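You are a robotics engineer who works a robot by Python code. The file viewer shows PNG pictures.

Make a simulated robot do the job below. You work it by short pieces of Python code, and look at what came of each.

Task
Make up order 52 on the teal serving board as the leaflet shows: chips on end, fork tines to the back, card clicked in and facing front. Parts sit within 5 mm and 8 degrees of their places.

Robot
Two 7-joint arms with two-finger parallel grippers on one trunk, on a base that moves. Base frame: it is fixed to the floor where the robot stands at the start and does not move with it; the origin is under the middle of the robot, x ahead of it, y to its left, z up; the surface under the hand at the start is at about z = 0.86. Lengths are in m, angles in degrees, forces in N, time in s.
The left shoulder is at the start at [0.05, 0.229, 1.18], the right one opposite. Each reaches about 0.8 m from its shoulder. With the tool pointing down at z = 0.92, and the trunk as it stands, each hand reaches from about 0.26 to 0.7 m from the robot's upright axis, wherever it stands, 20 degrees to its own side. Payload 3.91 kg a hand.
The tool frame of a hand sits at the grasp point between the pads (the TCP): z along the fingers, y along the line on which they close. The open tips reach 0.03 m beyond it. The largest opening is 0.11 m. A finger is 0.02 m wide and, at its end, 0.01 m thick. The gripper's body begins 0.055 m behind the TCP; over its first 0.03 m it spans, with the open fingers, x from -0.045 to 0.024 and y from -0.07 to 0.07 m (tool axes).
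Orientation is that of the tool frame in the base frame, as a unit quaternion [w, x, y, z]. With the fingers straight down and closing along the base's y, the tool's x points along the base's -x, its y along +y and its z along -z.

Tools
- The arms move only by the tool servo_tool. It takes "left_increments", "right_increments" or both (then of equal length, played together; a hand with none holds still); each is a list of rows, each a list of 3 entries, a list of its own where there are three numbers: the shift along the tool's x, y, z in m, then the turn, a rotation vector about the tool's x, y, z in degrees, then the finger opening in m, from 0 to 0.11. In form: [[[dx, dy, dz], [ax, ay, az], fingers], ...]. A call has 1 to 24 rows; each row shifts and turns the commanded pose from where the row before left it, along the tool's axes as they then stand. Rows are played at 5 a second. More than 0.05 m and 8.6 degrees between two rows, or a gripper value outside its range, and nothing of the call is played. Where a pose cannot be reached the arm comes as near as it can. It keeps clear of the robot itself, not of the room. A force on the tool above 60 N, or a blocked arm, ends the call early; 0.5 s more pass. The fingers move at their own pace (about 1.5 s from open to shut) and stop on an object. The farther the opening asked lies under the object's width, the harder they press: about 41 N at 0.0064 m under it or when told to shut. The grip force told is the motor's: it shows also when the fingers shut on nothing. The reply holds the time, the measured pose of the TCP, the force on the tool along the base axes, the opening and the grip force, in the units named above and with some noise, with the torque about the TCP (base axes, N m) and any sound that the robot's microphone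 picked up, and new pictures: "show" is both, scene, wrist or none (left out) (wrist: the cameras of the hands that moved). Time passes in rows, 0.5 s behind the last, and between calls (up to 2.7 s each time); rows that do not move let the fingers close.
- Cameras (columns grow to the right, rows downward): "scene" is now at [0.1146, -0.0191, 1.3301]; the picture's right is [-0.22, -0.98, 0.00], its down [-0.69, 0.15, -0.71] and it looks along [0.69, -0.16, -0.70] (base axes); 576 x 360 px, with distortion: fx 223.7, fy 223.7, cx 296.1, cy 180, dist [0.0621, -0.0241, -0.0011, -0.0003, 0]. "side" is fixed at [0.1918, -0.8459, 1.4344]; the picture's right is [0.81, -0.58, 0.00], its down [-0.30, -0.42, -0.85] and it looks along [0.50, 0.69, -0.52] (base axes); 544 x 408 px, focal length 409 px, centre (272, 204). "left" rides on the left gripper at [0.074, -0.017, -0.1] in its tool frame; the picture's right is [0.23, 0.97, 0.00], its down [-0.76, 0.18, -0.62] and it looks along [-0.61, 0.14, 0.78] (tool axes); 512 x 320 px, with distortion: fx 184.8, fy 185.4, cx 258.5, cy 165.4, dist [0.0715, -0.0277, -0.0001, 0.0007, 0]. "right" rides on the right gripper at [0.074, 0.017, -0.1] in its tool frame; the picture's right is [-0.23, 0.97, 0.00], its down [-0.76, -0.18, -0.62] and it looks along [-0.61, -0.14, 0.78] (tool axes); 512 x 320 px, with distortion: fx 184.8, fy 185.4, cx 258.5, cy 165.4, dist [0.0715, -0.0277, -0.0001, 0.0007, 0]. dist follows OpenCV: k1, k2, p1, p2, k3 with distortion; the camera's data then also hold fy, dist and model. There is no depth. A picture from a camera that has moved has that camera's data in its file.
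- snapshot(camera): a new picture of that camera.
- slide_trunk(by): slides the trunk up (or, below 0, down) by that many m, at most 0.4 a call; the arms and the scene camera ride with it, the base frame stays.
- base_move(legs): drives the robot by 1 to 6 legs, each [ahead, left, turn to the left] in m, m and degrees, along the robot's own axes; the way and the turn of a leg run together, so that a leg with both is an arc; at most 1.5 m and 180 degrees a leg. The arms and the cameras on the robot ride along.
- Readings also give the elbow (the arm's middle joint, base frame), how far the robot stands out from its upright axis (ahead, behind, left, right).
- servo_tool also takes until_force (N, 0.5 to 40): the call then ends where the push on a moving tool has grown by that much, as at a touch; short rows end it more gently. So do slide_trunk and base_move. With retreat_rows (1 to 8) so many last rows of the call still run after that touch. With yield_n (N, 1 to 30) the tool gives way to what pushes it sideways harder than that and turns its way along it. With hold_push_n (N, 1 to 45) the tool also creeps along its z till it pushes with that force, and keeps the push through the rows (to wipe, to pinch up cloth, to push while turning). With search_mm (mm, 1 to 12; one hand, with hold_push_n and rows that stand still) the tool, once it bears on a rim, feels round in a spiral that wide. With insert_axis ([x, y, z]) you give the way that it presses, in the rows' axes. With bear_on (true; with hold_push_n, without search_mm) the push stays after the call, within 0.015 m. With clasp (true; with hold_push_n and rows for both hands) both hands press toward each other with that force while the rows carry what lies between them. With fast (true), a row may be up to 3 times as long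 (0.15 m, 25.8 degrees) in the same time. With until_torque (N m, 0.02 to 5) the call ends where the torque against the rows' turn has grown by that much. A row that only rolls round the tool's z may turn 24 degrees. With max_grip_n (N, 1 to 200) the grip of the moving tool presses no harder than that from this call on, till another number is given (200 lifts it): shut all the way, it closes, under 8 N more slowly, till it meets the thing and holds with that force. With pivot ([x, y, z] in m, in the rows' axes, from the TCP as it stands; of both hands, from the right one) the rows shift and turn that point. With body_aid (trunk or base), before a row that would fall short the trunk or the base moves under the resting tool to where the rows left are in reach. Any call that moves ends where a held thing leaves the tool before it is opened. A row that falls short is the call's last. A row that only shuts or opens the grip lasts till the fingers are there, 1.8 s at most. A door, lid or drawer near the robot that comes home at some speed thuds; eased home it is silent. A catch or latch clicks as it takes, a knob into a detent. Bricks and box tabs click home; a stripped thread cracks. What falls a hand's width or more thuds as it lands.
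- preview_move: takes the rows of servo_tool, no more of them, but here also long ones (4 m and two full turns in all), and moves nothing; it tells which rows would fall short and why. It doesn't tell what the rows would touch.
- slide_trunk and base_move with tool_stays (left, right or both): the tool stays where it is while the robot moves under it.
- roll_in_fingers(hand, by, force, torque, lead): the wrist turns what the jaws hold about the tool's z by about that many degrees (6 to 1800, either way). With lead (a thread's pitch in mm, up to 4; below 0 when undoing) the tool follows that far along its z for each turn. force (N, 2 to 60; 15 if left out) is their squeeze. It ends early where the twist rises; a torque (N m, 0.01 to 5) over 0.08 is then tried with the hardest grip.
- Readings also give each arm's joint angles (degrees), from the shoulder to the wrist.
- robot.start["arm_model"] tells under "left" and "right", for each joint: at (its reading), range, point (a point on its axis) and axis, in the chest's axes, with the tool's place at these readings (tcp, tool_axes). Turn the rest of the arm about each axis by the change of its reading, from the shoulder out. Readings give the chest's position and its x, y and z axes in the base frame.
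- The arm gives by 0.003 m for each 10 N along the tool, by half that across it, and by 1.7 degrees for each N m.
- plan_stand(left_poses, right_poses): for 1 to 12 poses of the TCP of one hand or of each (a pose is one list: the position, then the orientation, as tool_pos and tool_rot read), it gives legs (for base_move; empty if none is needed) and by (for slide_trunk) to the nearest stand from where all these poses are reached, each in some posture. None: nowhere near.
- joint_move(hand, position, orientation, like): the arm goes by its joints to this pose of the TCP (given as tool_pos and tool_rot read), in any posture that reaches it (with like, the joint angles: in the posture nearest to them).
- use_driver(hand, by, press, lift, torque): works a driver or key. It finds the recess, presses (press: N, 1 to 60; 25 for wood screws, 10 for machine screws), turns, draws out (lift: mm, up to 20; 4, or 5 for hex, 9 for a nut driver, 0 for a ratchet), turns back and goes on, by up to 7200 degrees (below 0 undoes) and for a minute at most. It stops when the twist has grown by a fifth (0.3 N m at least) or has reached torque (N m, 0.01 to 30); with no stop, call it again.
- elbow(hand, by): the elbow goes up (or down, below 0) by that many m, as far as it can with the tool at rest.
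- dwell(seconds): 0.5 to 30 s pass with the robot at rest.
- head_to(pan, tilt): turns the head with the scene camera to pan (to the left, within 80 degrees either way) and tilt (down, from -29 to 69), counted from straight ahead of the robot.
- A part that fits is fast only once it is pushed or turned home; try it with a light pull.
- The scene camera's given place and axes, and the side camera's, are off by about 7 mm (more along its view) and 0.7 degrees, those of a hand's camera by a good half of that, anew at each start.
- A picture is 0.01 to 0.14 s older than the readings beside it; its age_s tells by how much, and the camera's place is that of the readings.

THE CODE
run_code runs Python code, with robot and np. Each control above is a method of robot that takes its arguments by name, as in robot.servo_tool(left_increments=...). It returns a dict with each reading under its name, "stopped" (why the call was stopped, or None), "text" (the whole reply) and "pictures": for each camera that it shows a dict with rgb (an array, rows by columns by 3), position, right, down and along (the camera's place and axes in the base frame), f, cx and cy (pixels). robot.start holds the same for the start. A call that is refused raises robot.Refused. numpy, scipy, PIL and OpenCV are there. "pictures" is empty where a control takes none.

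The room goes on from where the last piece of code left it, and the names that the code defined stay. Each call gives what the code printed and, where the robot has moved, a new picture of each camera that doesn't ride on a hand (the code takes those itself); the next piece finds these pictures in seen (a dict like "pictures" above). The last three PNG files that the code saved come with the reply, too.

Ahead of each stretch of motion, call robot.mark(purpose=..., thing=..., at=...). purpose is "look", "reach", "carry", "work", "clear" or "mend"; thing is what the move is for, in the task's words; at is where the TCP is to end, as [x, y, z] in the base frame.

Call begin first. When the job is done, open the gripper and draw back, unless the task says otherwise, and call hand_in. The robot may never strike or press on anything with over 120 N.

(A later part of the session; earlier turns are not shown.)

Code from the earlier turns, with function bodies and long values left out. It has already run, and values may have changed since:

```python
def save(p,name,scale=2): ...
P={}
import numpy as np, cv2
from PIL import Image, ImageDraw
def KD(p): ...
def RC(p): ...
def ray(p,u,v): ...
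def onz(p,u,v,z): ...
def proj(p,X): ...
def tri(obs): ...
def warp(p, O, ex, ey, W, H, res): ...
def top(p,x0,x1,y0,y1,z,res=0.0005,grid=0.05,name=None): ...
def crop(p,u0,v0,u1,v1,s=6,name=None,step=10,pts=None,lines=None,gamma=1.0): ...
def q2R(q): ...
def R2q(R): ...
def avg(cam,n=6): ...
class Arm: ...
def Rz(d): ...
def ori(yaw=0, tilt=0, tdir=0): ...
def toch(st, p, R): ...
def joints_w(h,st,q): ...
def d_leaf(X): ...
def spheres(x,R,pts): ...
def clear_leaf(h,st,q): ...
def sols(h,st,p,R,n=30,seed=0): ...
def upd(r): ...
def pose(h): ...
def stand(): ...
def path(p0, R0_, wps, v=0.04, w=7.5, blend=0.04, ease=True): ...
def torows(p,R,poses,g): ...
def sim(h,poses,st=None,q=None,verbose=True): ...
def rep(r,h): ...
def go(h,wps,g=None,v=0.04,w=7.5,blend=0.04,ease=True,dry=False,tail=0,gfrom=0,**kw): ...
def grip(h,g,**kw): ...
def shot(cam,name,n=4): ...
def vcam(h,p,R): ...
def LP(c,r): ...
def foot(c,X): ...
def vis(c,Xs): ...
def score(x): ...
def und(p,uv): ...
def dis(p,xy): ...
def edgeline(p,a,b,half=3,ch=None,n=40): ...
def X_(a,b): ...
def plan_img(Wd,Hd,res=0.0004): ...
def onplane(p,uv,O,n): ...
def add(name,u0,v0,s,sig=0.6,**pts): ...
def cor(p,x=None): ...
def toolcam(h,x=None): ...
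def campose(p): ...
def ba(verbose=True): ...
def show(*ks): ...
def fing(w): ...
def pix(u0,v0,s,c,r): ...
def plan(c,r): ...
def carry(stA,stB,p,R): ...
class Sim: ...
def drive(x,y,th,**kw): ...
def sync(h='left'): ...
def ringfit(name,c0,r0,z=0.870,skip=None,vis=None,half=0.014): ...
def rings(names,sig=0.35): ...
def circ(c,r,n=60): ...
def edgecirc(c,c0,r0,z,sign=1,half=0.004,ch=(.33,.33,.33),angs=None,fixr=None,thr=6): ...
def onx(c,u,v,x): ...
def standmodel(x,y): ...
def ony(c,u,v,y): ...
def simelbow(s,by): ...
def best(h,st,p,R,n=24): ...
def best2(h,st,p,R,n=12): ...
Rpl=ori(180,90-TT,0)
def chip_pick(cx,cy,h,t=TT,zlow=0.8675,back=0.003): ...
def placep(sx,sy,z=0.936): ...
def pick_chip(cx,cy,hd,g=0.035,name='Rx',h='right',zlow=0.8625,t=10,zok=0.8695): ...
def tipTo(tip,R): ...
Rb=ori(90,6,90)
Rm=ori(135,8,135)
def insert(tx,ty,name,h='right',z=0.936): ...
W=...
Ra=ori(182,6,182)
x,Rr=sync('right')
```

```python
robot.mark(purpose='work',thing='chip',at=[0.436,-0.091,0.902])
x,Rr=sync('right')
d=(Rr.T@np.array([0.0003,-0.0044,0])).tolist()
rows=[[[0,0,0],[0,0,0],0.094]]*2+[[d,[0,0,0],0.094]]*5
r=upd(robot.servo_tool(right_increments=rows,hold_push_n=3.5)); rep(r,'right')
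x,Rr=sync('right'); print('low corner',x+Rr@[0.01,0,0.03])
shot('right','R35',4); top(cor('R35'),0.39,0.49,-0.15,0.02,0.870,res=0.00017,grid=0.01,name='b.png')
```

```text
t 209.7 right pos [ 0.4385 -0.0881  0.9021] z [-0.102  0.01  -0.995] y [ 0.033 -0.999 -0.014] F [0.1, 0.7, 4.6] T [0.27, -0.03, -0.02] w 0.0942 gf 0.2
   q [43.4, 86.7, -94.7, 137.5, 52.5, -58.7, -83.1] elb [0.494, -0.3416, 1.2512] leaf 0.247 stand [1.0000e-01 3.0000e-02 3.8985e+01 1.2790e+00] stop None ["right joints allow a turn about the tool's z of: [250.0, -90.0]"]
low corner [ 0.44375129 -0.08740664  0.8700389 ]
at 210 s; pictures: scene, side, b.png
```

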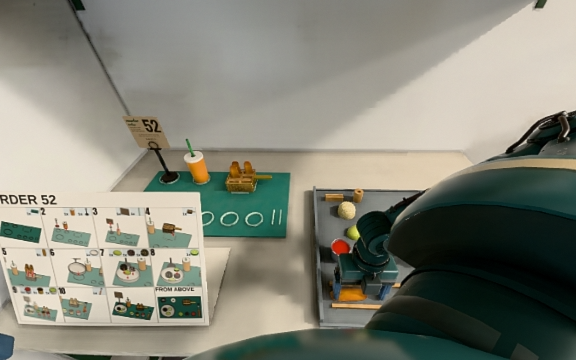

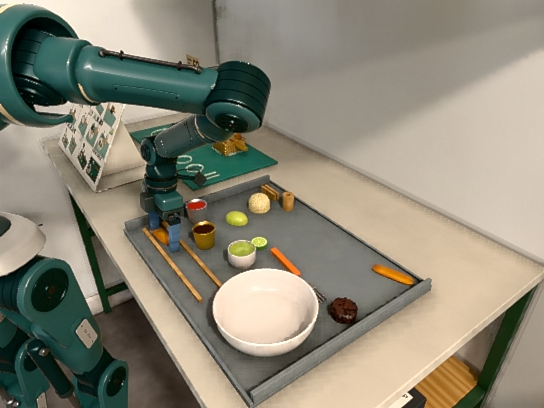

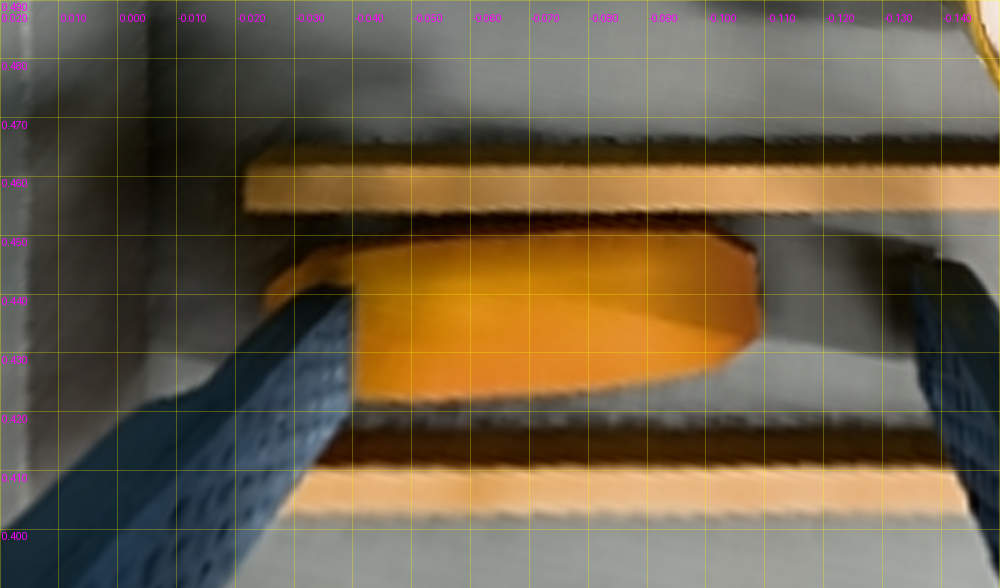

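```python
robot.mark(purpose='reach',thing='chip',at=[0.439,-0.0665,0.898])
Ra=ori(184,6,184)
x,Rr=sync('right')
r=go('right',[(x+[0,0,0.009],None),(tipTo([0.4362,-0.0662,0.879],Ra),Ra)],v=0.008,blend=0.004)
x,Rr=sync('right'); print('tip',x+Rr@[0,0,0.03])
shot('right','R36',4); top(cor('R36'),0.39,0.49,-0.15,0.02,0.870,res=0.00017,grid=0.01,name='b.png')
```

```text
t 211.3 right pos [ 0.4386 -0.0667  0.9079] z [-0.103 -0.02  -0.994] y [ 0.075 -0.997  0.012] F [0.8, 0.1, 0.7] T [0.03, 0.03, 0.0] w 0.0939 gf 0.1
   q [45.4, 82.1, -92.4, 137.3, 55.3, -64.9, -83.2] elb [0.5103, -0.3263, 1.2367] leaf 0.224 stand [1.0000e-01 3.0000e-02 3.8985e+01 1.2790e+00] stop None ["right joints allow a turn about the tool's z of: [250.0, -90.0]"]
   miss mm [-0.7 -0.7 -0.9] deg 0.75
tip [ 0.43576132 -0.0687097   0.87798747]
at 211 s; pictures: scene, side, b.png
```

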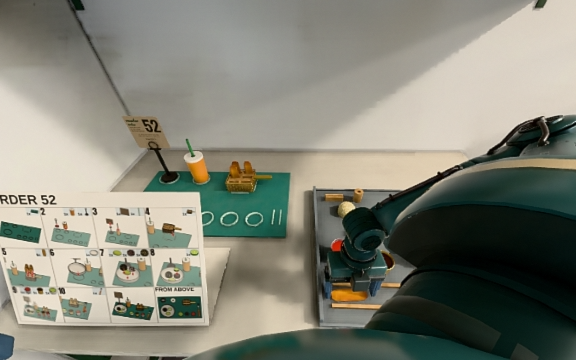

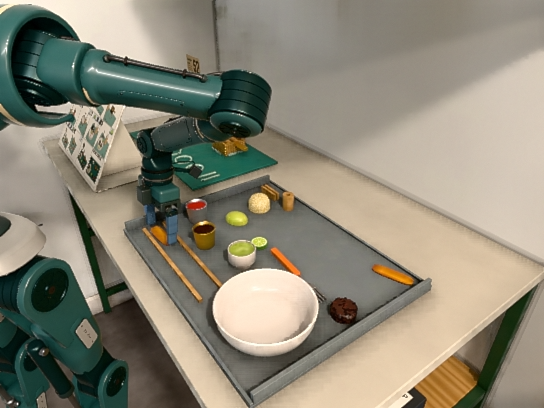

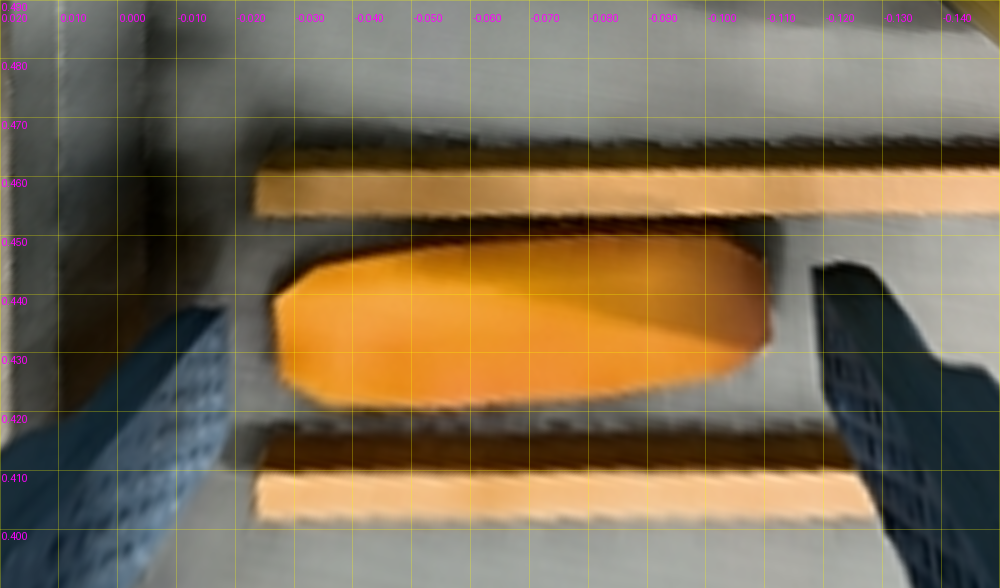

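```python
sync('right')
r=go('right',[(tipTo([0.4358,-0.0685,0.8635],Ra),Ra)],v=0.004,until_force=2.0)
x,Rr=sync('right'); lc=x+Rr@[0.01,0,0.03]; print('low corner',lc)
if lc[2]<0.8685:
    r=grip('right',0.0,max_grip_n=5)
shot('right','R37',4); crop(P['R37'],140,40,380,200,4,'a.png')
```

```text
t 212.7 right pos [ 0.4388 -0.0671  0.8995] z [-0.102 -0.007 -0.995] y [ 0.066 -0.998  0.001] F [1.0, 0.7, 1.1] T [-0.01, -0.02, -0.01] w 0.0939 gf 0.1
   q [44.1, 81.7, -93.0, 136.1, 53.7, -62.9, -82.7] elb [0.5065, -0.3264, 1.2334] leaf 0.226 stand [1.0000e-01 3.0000e-02 3.8985e+01 1.2790e+00] stop stopped in row 5 (right hand): the force on the tool changed by as much as was asked; the commanded pose now lies on the row's line, as far along as the tool got ["right joints allow a turn about the tool's z of: [250.0, -90.0]", "stopped in row 5 (right hand): the force on the tool changed by as much as was asked; the commanded pose now lies on the row's line, as far along as the tool got"]
   miss mm [-0.1  1.2  6.2] deg 0.26
low corner [ 0.44583493 -0.06891241  0.86725025]
t 214.2 right pos [ 0.441  -0.0691  0.8997] z [-0.102 -0.005 -0.995] y [ 0.066 -0.998 -0.001] F [0.1, 0.4, 0.7] T [0.01, -0.03, 0.02] w 0.0846 gf 4.6
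   q [44.1, 81.7, -92.9, 136.0, 53.9, -62.8, -82.9] elb [0.5065, -0.3264, 1.2334] leaf 0.226 stand [1.0000e-01 3.0000e-02 3.8985e+01 1.2790e+00] stop None ["right joints allow a turn about the tool's z of: [250.0, -90.0]"]
at 214 s; pictures: scene, side, a.png
```

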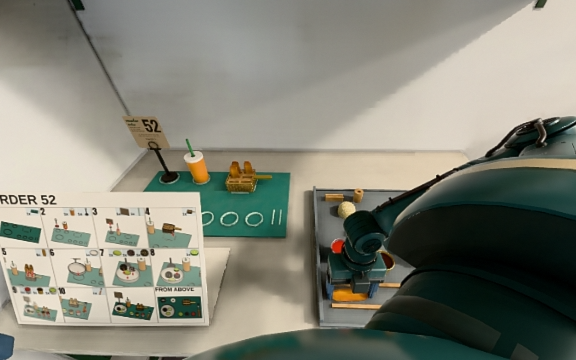

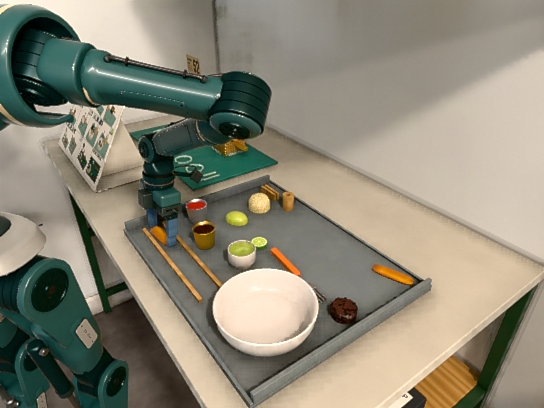

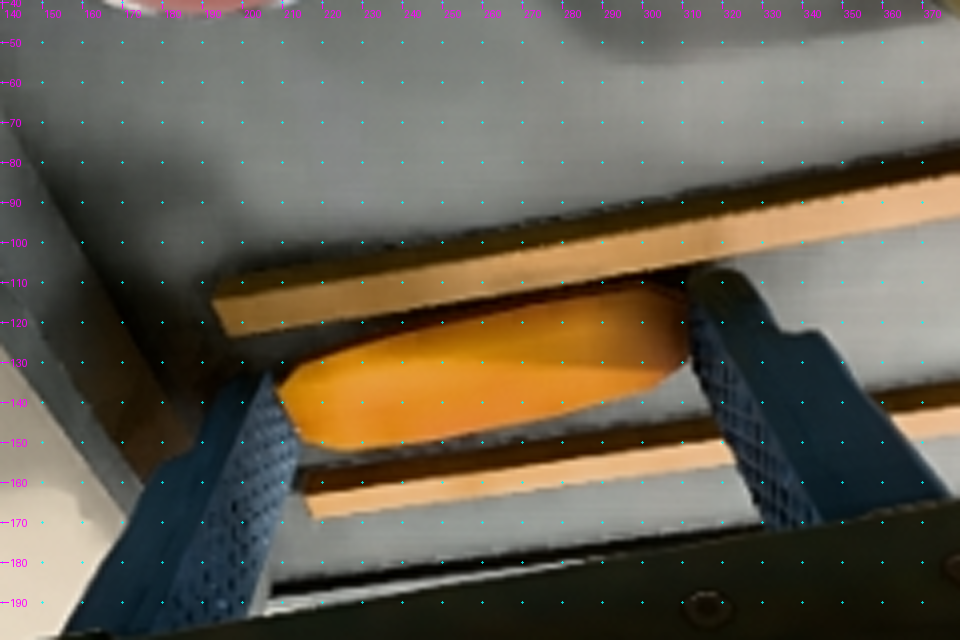

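```python
robot.mark(purpose='carry',thing='chip',at=[0.645,-0.043,0.899])
x,Rr=sync('right')
W=[(x+[0,0,0.025],None),(x+[0.025,0.004,0.06],None)]
go('right',W,v=0.014,dry=True,blend=0.01)
r=go('right',W,v=0.014,blend=0.01)
x,Rr=sync('right')
shot('right','R38',4); crop(P['R38'],140,40,380,200,4,'a.png')
```

```text
sim n 7 err 0.0001 marg 4 leaf 0.223 q [ 52.  88. -86. 140.  68. -69. -90.] elbow [ 0.497 -0.341  1.261]
every row is in reach
t 216.1 right pos [ 0.4651 -0.0632  0.9597] z [-0.102 -0.005 -0.995] y [ 0.066 -0.998 -0.001] F [-1.3, 0.3, 0.4] T [-0.04, 0.01, 0.01] w 0.0846 gf 4.9
   q [50.9, 87.7, -85.5, 139.9, 67.7, -69.6, -89.6] elb [0.4973, -0.3425, 1.2609] leaf 0.222 stand [1.0000e-01 3.0000e-02 3.8985e+01 1.2790e+00] stop None ["right joints allow a turn about the tool's z of: [260.0, -80.0]"]
   miss mm [0.5 1.5 1.2] deg 0.21
at 216 s; pictures: scene, side, a.png
```

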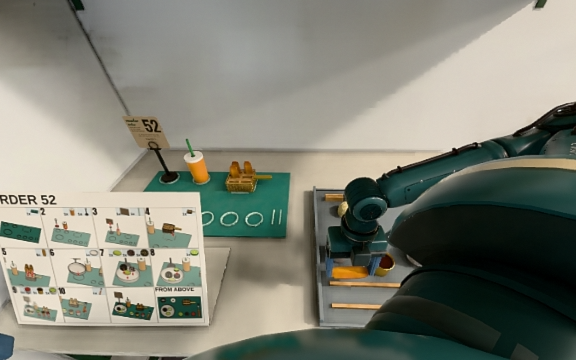

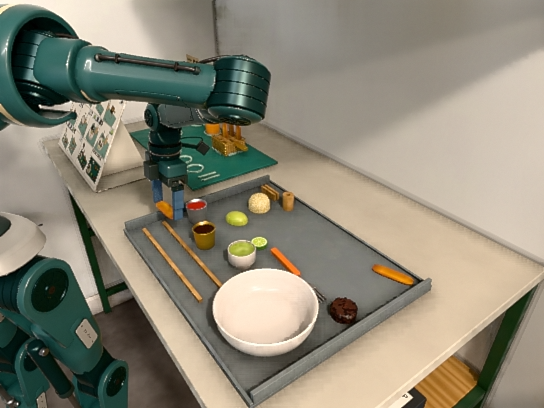

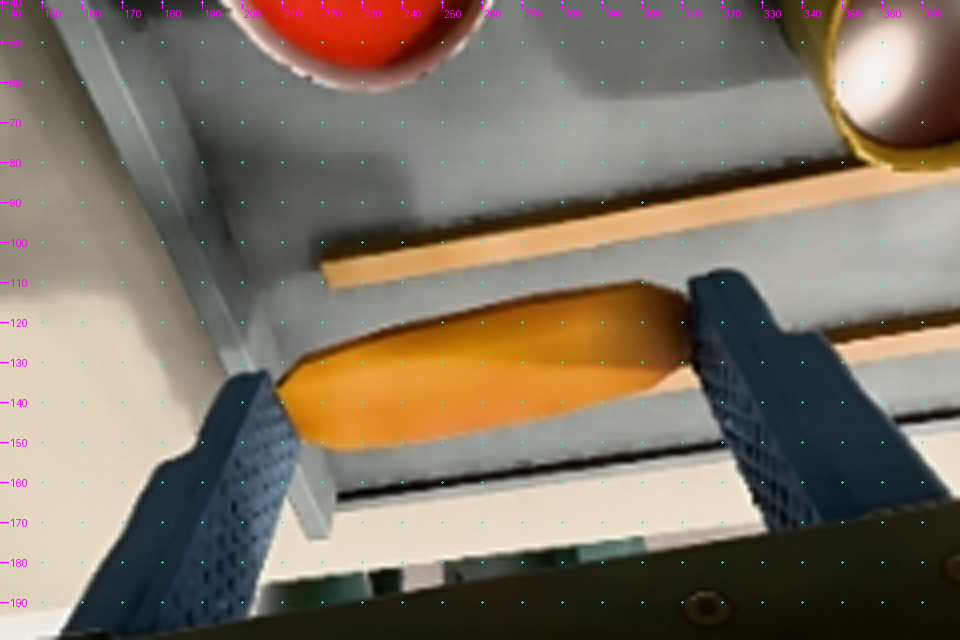

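```python
sync('right')
W=[(tipTo([0.55,-0.05,0.94],ori(140,6,140)),ori(140,6,140)),(tipTo([0.645,-0.040,0.925],Rb),Rb),(tipTo([0.645,-0.040,0.878],Rb),Rb)]
r=go('right',W,blend=0.015,v=0.025)
x,Rr=sync('right')
r=go('right',[(tipTo([0.645,-0.040,0.8635],Rb),Rb)],v=0.004,until_force=2.0)
x,Rr=sync('right'); lc=x+Rr@[0.01,0,0.03]; print('low corner',lc)
if lc[2]<0.869: r=grip('right',0.092)
shot('right','R39',4)
top(cor('R39'),0.58,0.72,-0.10,0.01,0.870,res=0.00017,grid=0.01,name='b.png')
```

```text
t 219.7 right pos [ 0.6456 -0.043   0.9078] z [-0.     0.104 -0.995] y [-1.    -0.004 -0.   ] F [-1.3, -0.5, -0.7] T [-0.02, -0.03, 0.01] w 0.0846 gf 4.8
   q [53.9, 77.4, -82.7, 103.1, 78.0, -59.3, -24.2] elb [0.5246, -0.303, 1.2322] leaf 0.277 stand [9.9000e-02 2.9000e-02 3.8985e+01 1.2790e+00] stop None ["right joints allow a turn about the tool's z of: [190.0, -150.0]"]
   miss mm [ 0.6  0.1 -0. ] deg 0.24
t 221.2 right pos [ 0.6435 -0.0426  0.8995] z [-0.003  0.105 -0.995] y [-1.     0.003  0.003] F [-0.1, 0.6, -0.3] T [0.01, 0.0, 0.01] w 0.0846 gf 5.0
   q [52.8, 76.6, -83.0, 102.3, 77.2, -58.1, -23.4] elb [0.5275, -0.3034, 1.2263] leaf 0.277 stand [9.9000e-02 2.9000e-02 3.8985e+01 1.2790e+00] stop stopped in row 5 (right hand): the force on the tool changed by as much as was asked; the commanded pose now lies on the row's line, as far along as the tool got ["right joints allow a turn about the tool's z of: [190.0, -150.0]", "stopped in row 5 (right hand): the force on the tool changed by as much as was asked; the commanded pose now lies on the row's line, as far along as the tool got"]
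   miss mm [-1.5  0.5  6.2] deg 0.23
low corner [ 0.64262604 -0.0500611   0.86742002]
t 221.8 right pos [ 0.6434 -0.0426  0.8995] z [-0.003  0.105 -0.995] y [-1.     0.003  0.003] F [0.1, 0.5, -0.3] T [0.0, 0.01, 0.04] w 0.0915 gf 0.1
   q [52.8, 76.6, -83.0, 102.4, 77.2, -58.1, -23.4] elb [0.5275, -0.3034, 1.2263] leaf 0.277 stand [9.9000e-02 2.9000e-02 3.8985e+01 1.2790e+00] stop None ["right joints allow a turn about the tool's z of: [190.0, -150.0]"]
at 222 s; pictures: scene, side, b.png
```

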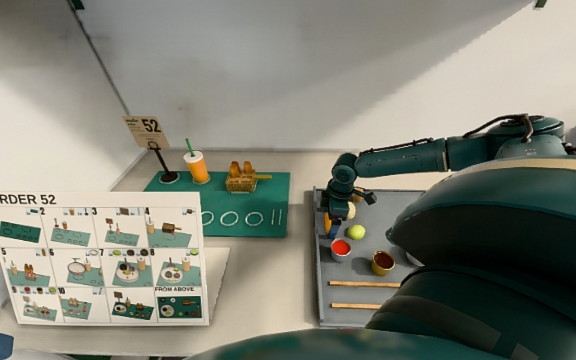

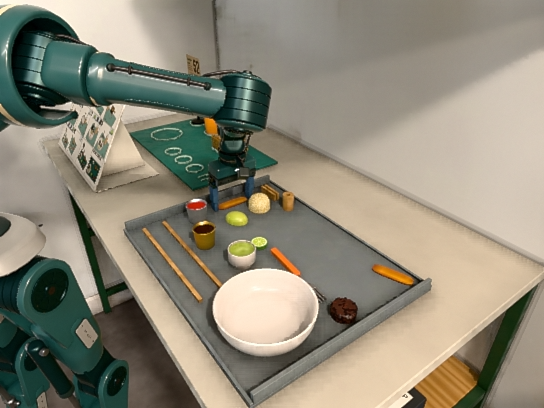

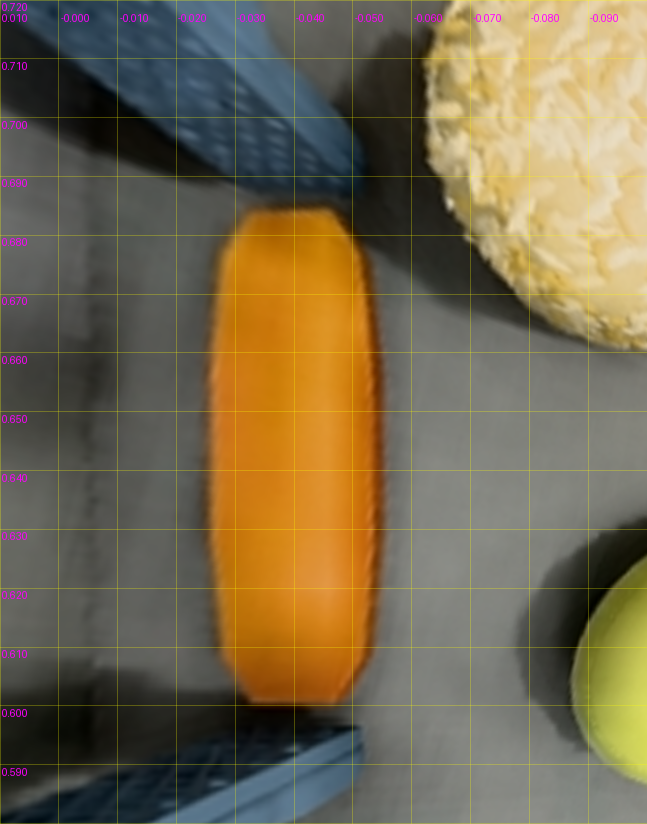

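```python
robot.mark(purpose='reach',thing='chip',at=[0.649,-0.040,0.898])
x,Rr=sync('right')
ph,Rh=chip_pick(0.642,-0.0405,180,zlow=0.884,back=0.001)
W=[(x+[0,0,0.022],None),(tipTo([0.643,-0.041,0.90],Rm),Rm),(ph,Rh)]
r=go('right',W,g=0.036,gfrom=2,v=0.012,blend=0.01,max_grip_n=15)
x,Rr=sync('right'); print(x)
shot('right','R40',4); top(cor('R40'),0.58,0.72,-0.10,0.01,0.870,res=0.00017,grid=0.01,name='b.png')
```

```text
t 225.5 right pos [ 0.6512 -0.0405  0.9167] z [-0.175  0.002 -0.985] y [-0.    -1.    -0.002] F [-0.4, -0.3, -2.2] T [0.02, -0.05, -0.01] w 0.0438 gf 0.0
   q [57.6, 71.6, -82.1, 94.0, 87.3, -72.9, -120.2] elb [0.5424, -0.2791, 1.2181] leaf 0.259 stand [1.0000e-01 3.0000e-02 3.8985e+01 1.2800e+00] stop None ["right joints allow a turn about the tool's z of: [290.0, -50.0]"]
   miss mm [3.  0.  1.4] deg 0.15
[ 0.649896   -0.04117226  0.91547937]
at 226 s; pictures: scene, side, b.png
```

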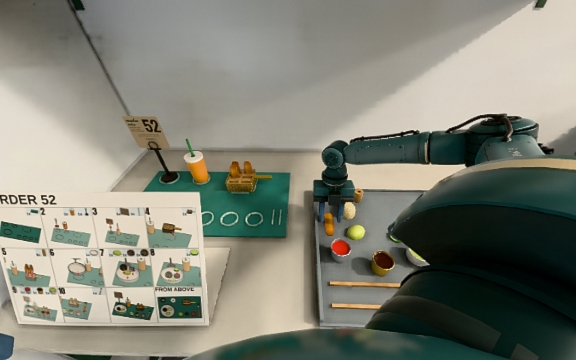

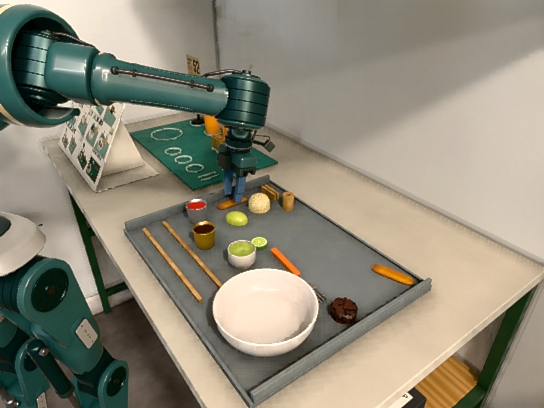

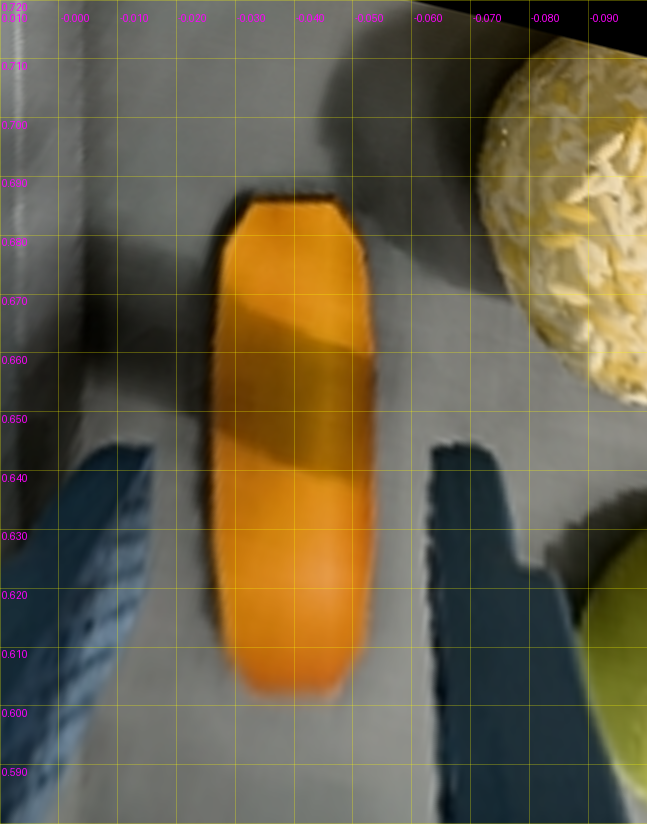

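```python
ok=pick_chip(0.6425,-0.0402,180,g=0.036,name='R41'); print(ok)
x,Rr=sync('right')
W=[(x+[0.002,0,0.06],None),(np.array([0.71,0.06,1.005]),ori(180,40,0)),(np.array([0.778,0.215,1.0]),ori(180,79,0)),(np.array([0.787,0.244,0.99]),Rpl),(np.array([0.787,0.244,0.966]),Rpl)]
go('right',W,v=0.033,w=6.5,blend=0.02,dry=True)
```

```text
t 227.3 right pos [ 0.6499 -0.0405  0.8994] z [-0.169 -0.    -0.986] y [ 0.002 -1.    -0.   ] F [0.0, 0.3, 0.1] T [-0.02, 0.0, 0.06] w 0.0358 gf 0.1
   q [55.9, 70.3, -82.5, 92.4, 86.1, -70.6, -120.4] elb [0.54, -0.2734, 1.2111] leaf 0.263 stand [1.0000e-01 3.0000e-02 3.8985e+01 1.2800e+00] stop stopped in row 6 (right hand): the force on the tool changed by as much as was asked; the commanded pose now lies on the row's line, as far along as the tool got ["right joints allow a turn about the tool's z of: [290.0, -50.0]", "stopped in row 6 (right hand): the force on the tool changed by as much as was asked; the commanded pose now lies on the row's line, as far along as the tool got"]
   miss mm [ 1.2 -0.3  5.6] deg 0.27
tcp [ 0.65024086 -0.04114022  0.89820694] low corner [ 0.65499945 -0.04115798  0.86694426]
t 228.3 right pos [ 0.6498 -0.0405  0.8994] z [-0.169 -0.    -0.986] y [ 0.002 -1.    -0.   ] F [-0.2, 0.9, -0.8] T [-0.03, 0.01, -0.01] w 0.0274 gf 11.1
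   q [55.9, 70.3, -82.5, 92.4, 86.1, -70.6, -120.3] elb [0.54, -0.2734, 1.2111] leaf 0.263 stand [1.0000e-01 3.0000e-02 3.8985e+01 1.2800e+00] stop None ["right joints allow a turn about the tool's z of: [290.0, -50.0]"]
True
sim n 19 err 0.0000 marg 30 leaf 0.059 q [ 61.  19. -94.  56. -11. -78. -65.] elbow [ 0.539 -0.017  1.135]
every row is in reach
at 228 s; pictures: scene, side, a.png
```

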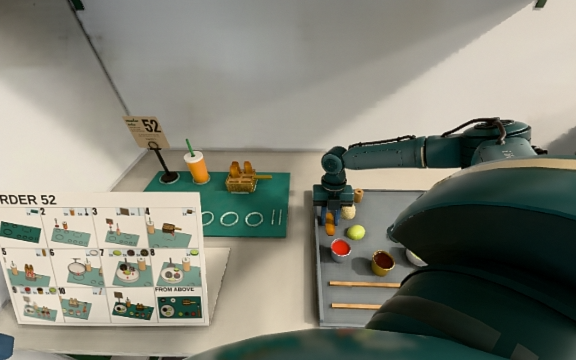

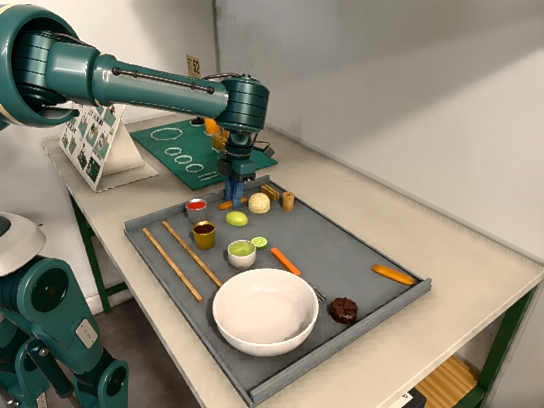

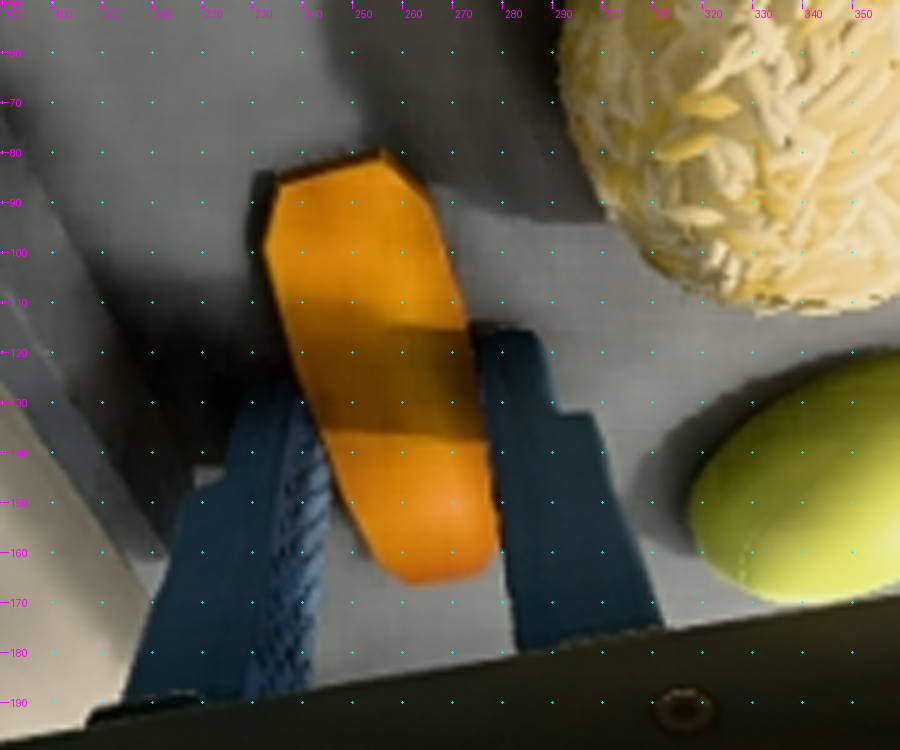

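```python
robot.mark(purpose='carry',thing='chip',at=[0.7875,0.244,0.936])
sync('right')
r=go('right',W,v=0.033,w=6.5,blend=0.02)
x,Rr=sync('right'); print(x,Rr.round(3))
shot('right','R42',6); crop(P['R42'],170,60,365,200,5,'a.png')
top(cor('R42'),0.78,0.86,0.20,0.34,0.910,res=0.00016,grid=0.01,name='b.png')
```

```text
t 232.5 right pos [0.7888 0.2452 0.9651] z [ 0.985 -0.004 -0.173] y [-0.004 -1.     0.002] F [1.2, -0.3, -0.1] T [-0.01, 0.02, -0.04] w 0.0275 gf 4.9
   q [60.8, 18.4, -93.1, 54.8, -11.9, -77.0, -65.9] elb [0.5337, -0.0116, 1.1327] leaf 0.080 stand [1.0000e-01 3.0000e-02 3.8981e+01 1.2800e+00] stop None ["right joints allow a turn about the tool's z of: [260.0, -130.0]"]
   miss mm [ 1.8  1.2 -0.9] deg 0.26
[0.787448   0.24513344 0.96378906] [[ 0.174 -0.004  0.985]
 [ 0.    -1.    -0.004]
 [ 0.985  0.001 -0.174]]
at 232 s; pictures: scene, side, a.png, b.png
```

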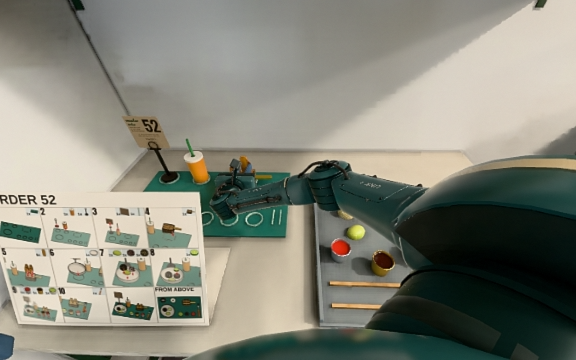

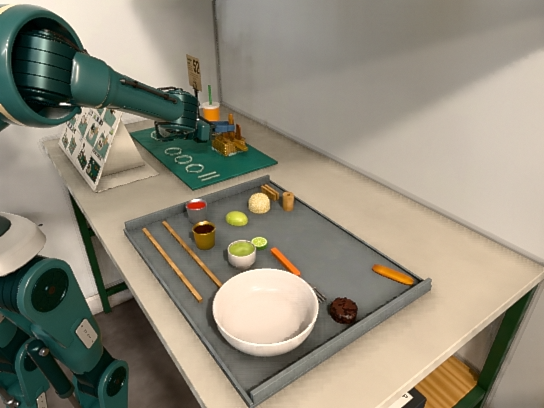

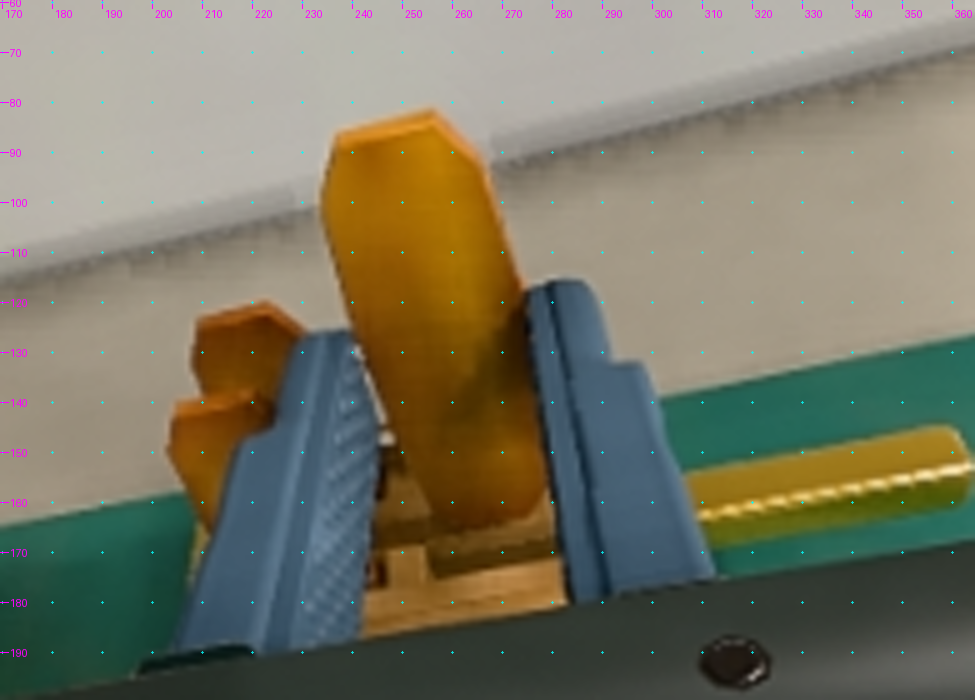

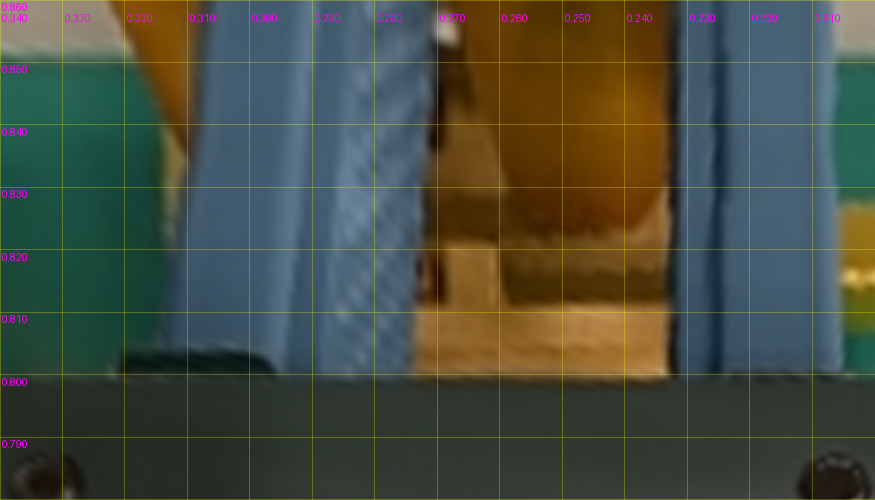

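```python
a=crop(P['R41'],222,70,292,175,8,step=10); b=crop(P['R42'],222,70,292,175,8,step=10)
im=Image.new('RGB',(a.width*2,a.height)); im.paste(a,(0,0)); im.paste(b,(a.width,0)); im.save('a.png')
shot('side','side20',10); crop(P['side20'],200,100,260,160,14,'b.png')
```

```text
at 232 s; pictures: a.png, b.png
```

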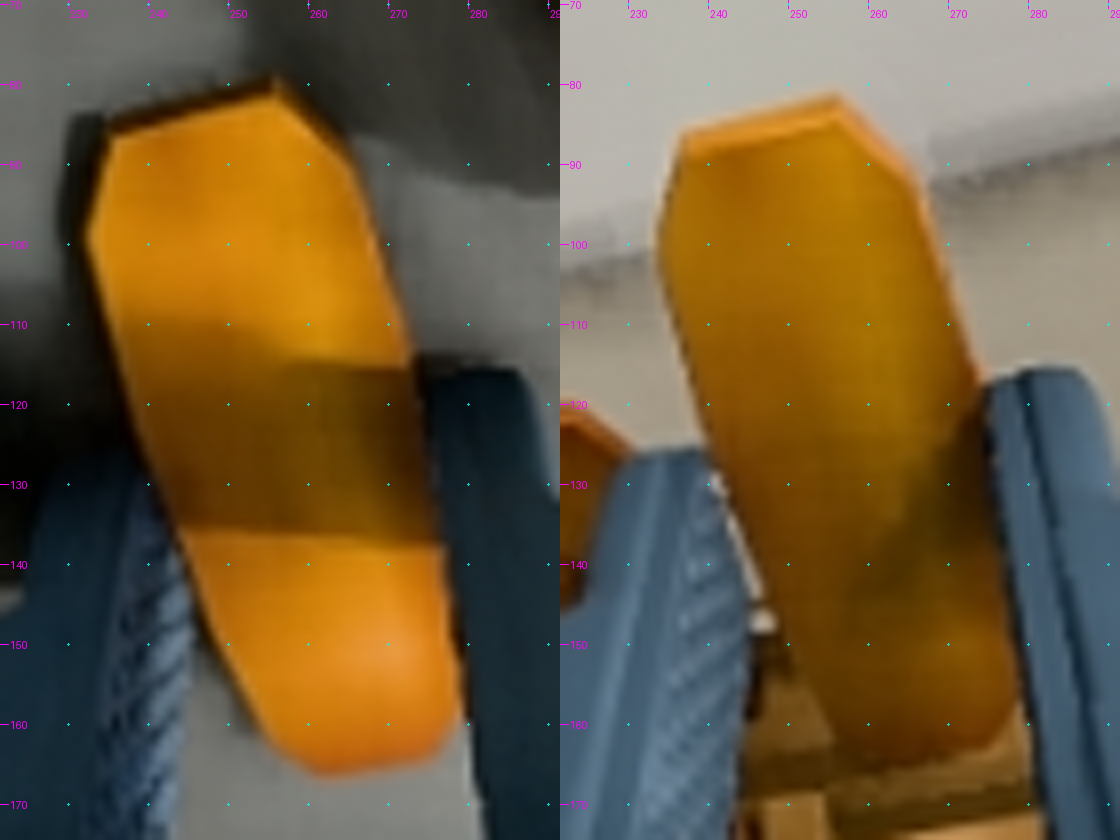

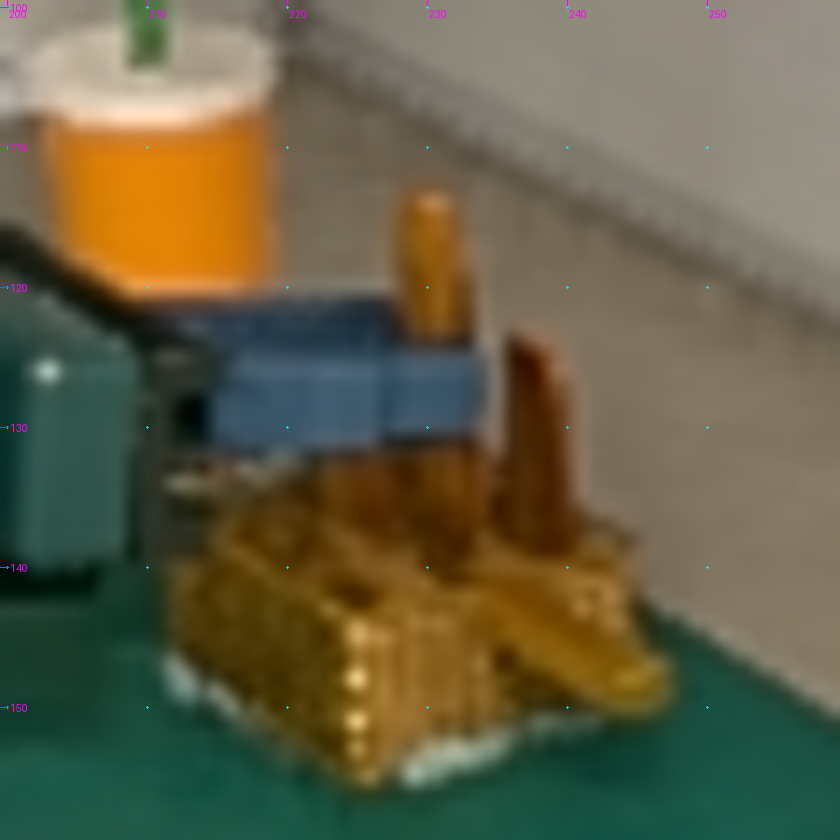

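```python
r=insert(0.7862,0.2442,'R43')
```

```text
t 234.3 right pos [0.7857 0.2451 0.9391] z [ 0.985 -0.002 -0.173] y [-0.001 -1.     0.002] F [0.3, 1.0, -0.7] T [-0.01, -0.01, 0.0] w 0.0275 gf 4.8
   q [58.5, 15.9, -93.8, 49.2, -13.6, -74.3, -63.0] elb [0.528, -0.0054, 1.1186] leaf 0.087 stand [1.0000e-01 3.0000e-02 3.8985e+01 1.2800e+00] stop None ["right joints allow a turn about the tool's z of: [250.0, -130.0]"]
   miss mm [-0.5  0.9  3.1] deg 0.12
[0.78593286 0.24381324 0.93857447]
at 234 s; pictures: scene, side, a.png
```

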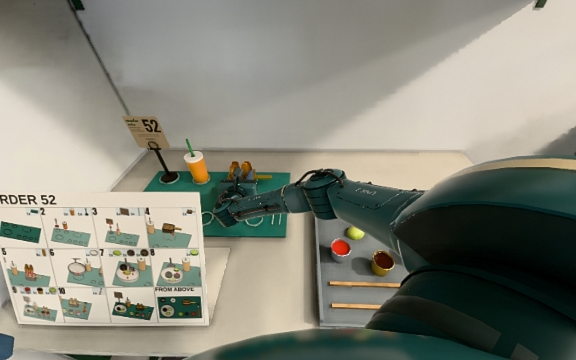

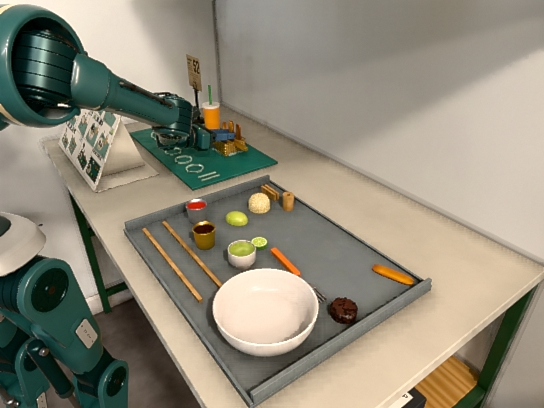

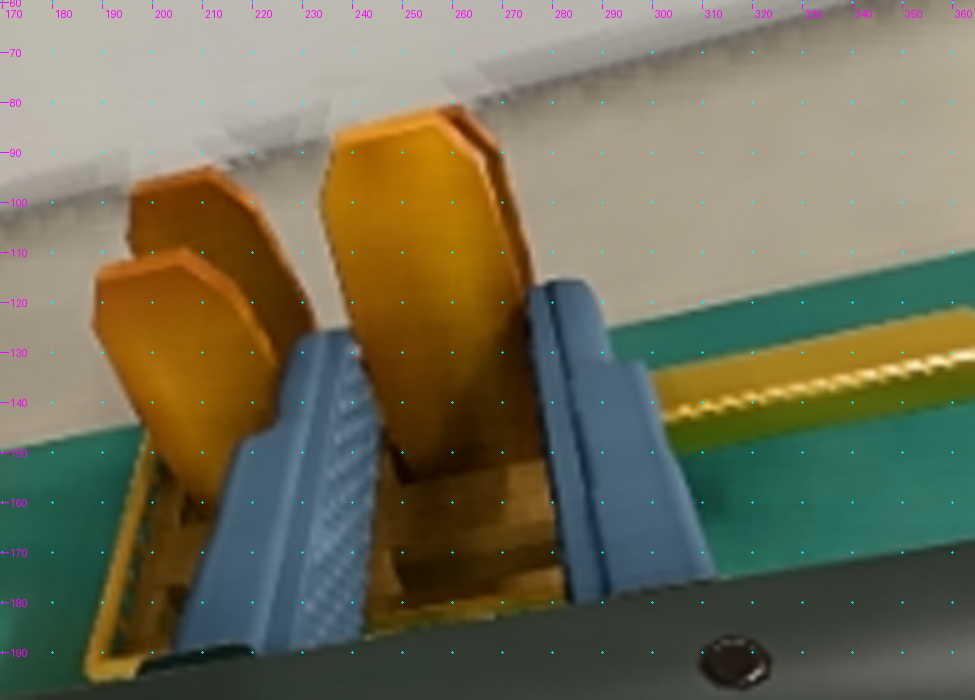

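```python
robot.mark(purpose='clear',thing='chip',at=[0.761,0.244,0.957])
r=grip('right',0.033)
shot('right','R44',4); crop(P['R44'],170,60,365,200,5,'a.png')
shot('left','L37',6); crop(P['L37'],0,0,512,320,2,'b.png',step=0,gamma=0.7)
print(proj(cor('L37'),[[0.29,-0.265,0]]), proj(cor('L36'),[[0.29,-0.265,0]]), r['stands out'])
for n in ['R5','R6','R7','S16']: print(n,proj(cor(n),[[0.29,-0.265,0]]))
```

```text
t 234.9 right pos [0.7856 0.2452 0.939 ] z [ 0.985 -0.    -0.173] y [ 0.    -1.     0.003] F [-0.7, 0.0, 0.1] T [-0.03, 0.02, 0.04] w 0.0327 gf 0.0
   q [58.5, 15.9, -93.8, 49.2, -13.6, -74.3, -63.0] elb [0.5251, -0.0078, 1.1216] leaf 0.087 stand [1.0000e-01 3.0000e-02 3.8985e+01 1.2800e+00] stop None ["right joints allow a turn about the tool's z of: [250.0, -130.0]"]
[[330.66870782 132.81974197]] [[330.66870782 132.81974197]] [0.71, 0.295, 0.529, 0.358]
R5 [[ 223.30342251 -118.37521489]]
R6 [[ 224.99808417 -110.38367496]]
R7 [[ 224.83738115 -106.92791338]]
S16 [[371.19842591 416.39025279]]
at 235 s; pictures: scene, side, a.png, b.png
```

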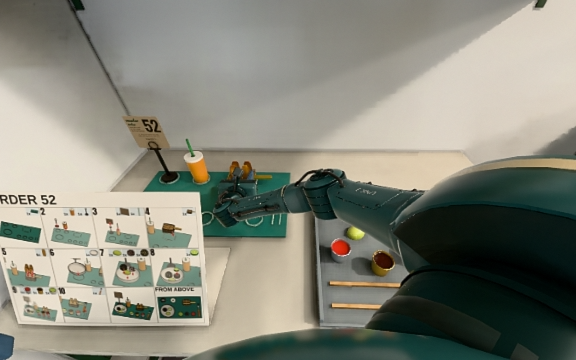

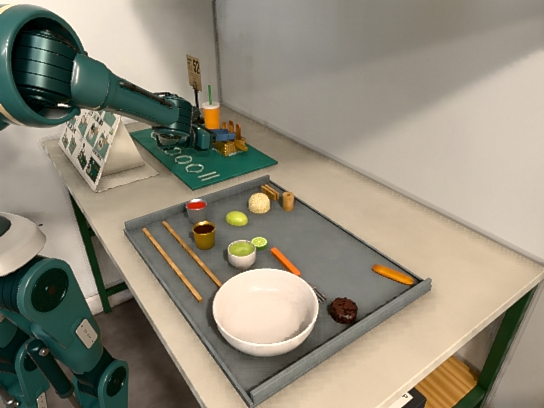

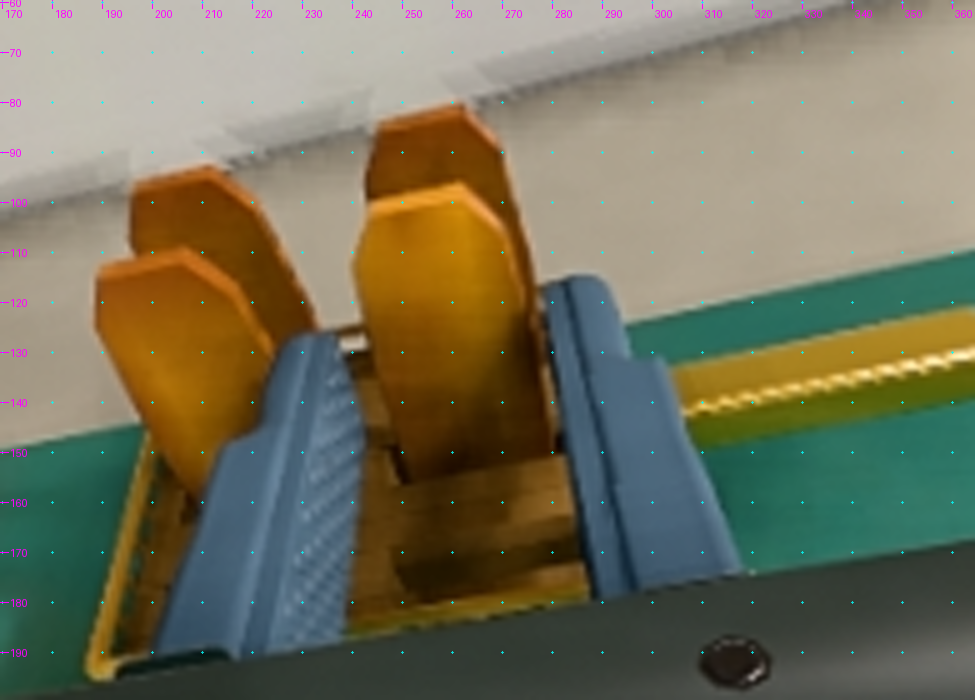

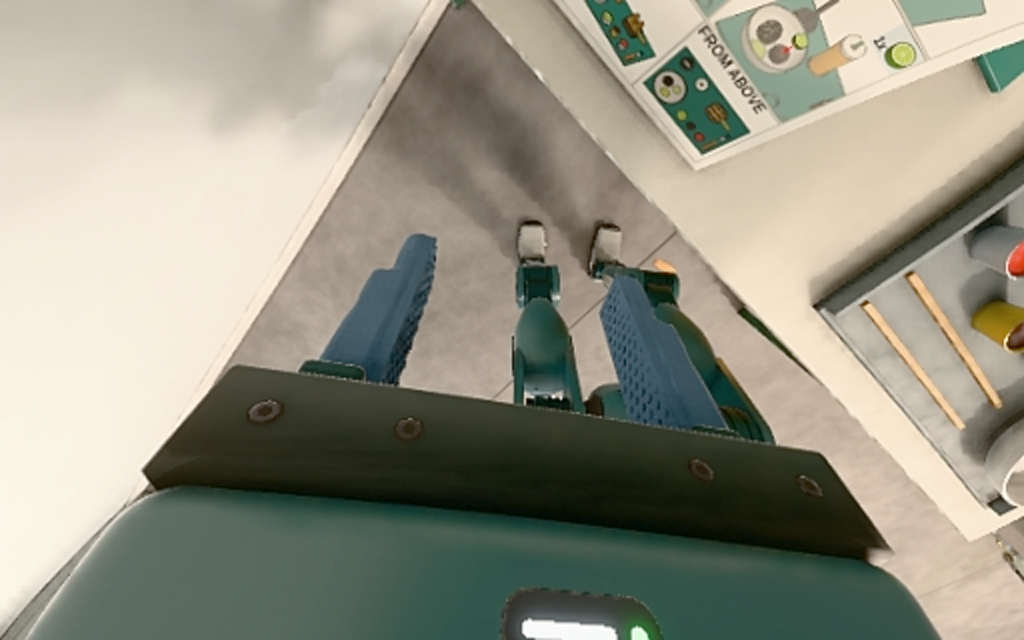

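```python
c=cor('L37'); c2=dict(c); c2['rgb']=(255*(c['rgb']/255.)**0.7).astype(np.uint8)
top(c2,-0.2,0.6,-0.6,0.4,0.003,res=0.001,grid=0.1,name='a.png')
crop(P['L37'],280,95,380,165,10,'b.png',gamma=0.7)
crop(P['side20'],0,190,200,408,4,'c.png',gamma=0.7)
```

```text
at 235 s; pictures: a.png, b.png, c.png
```

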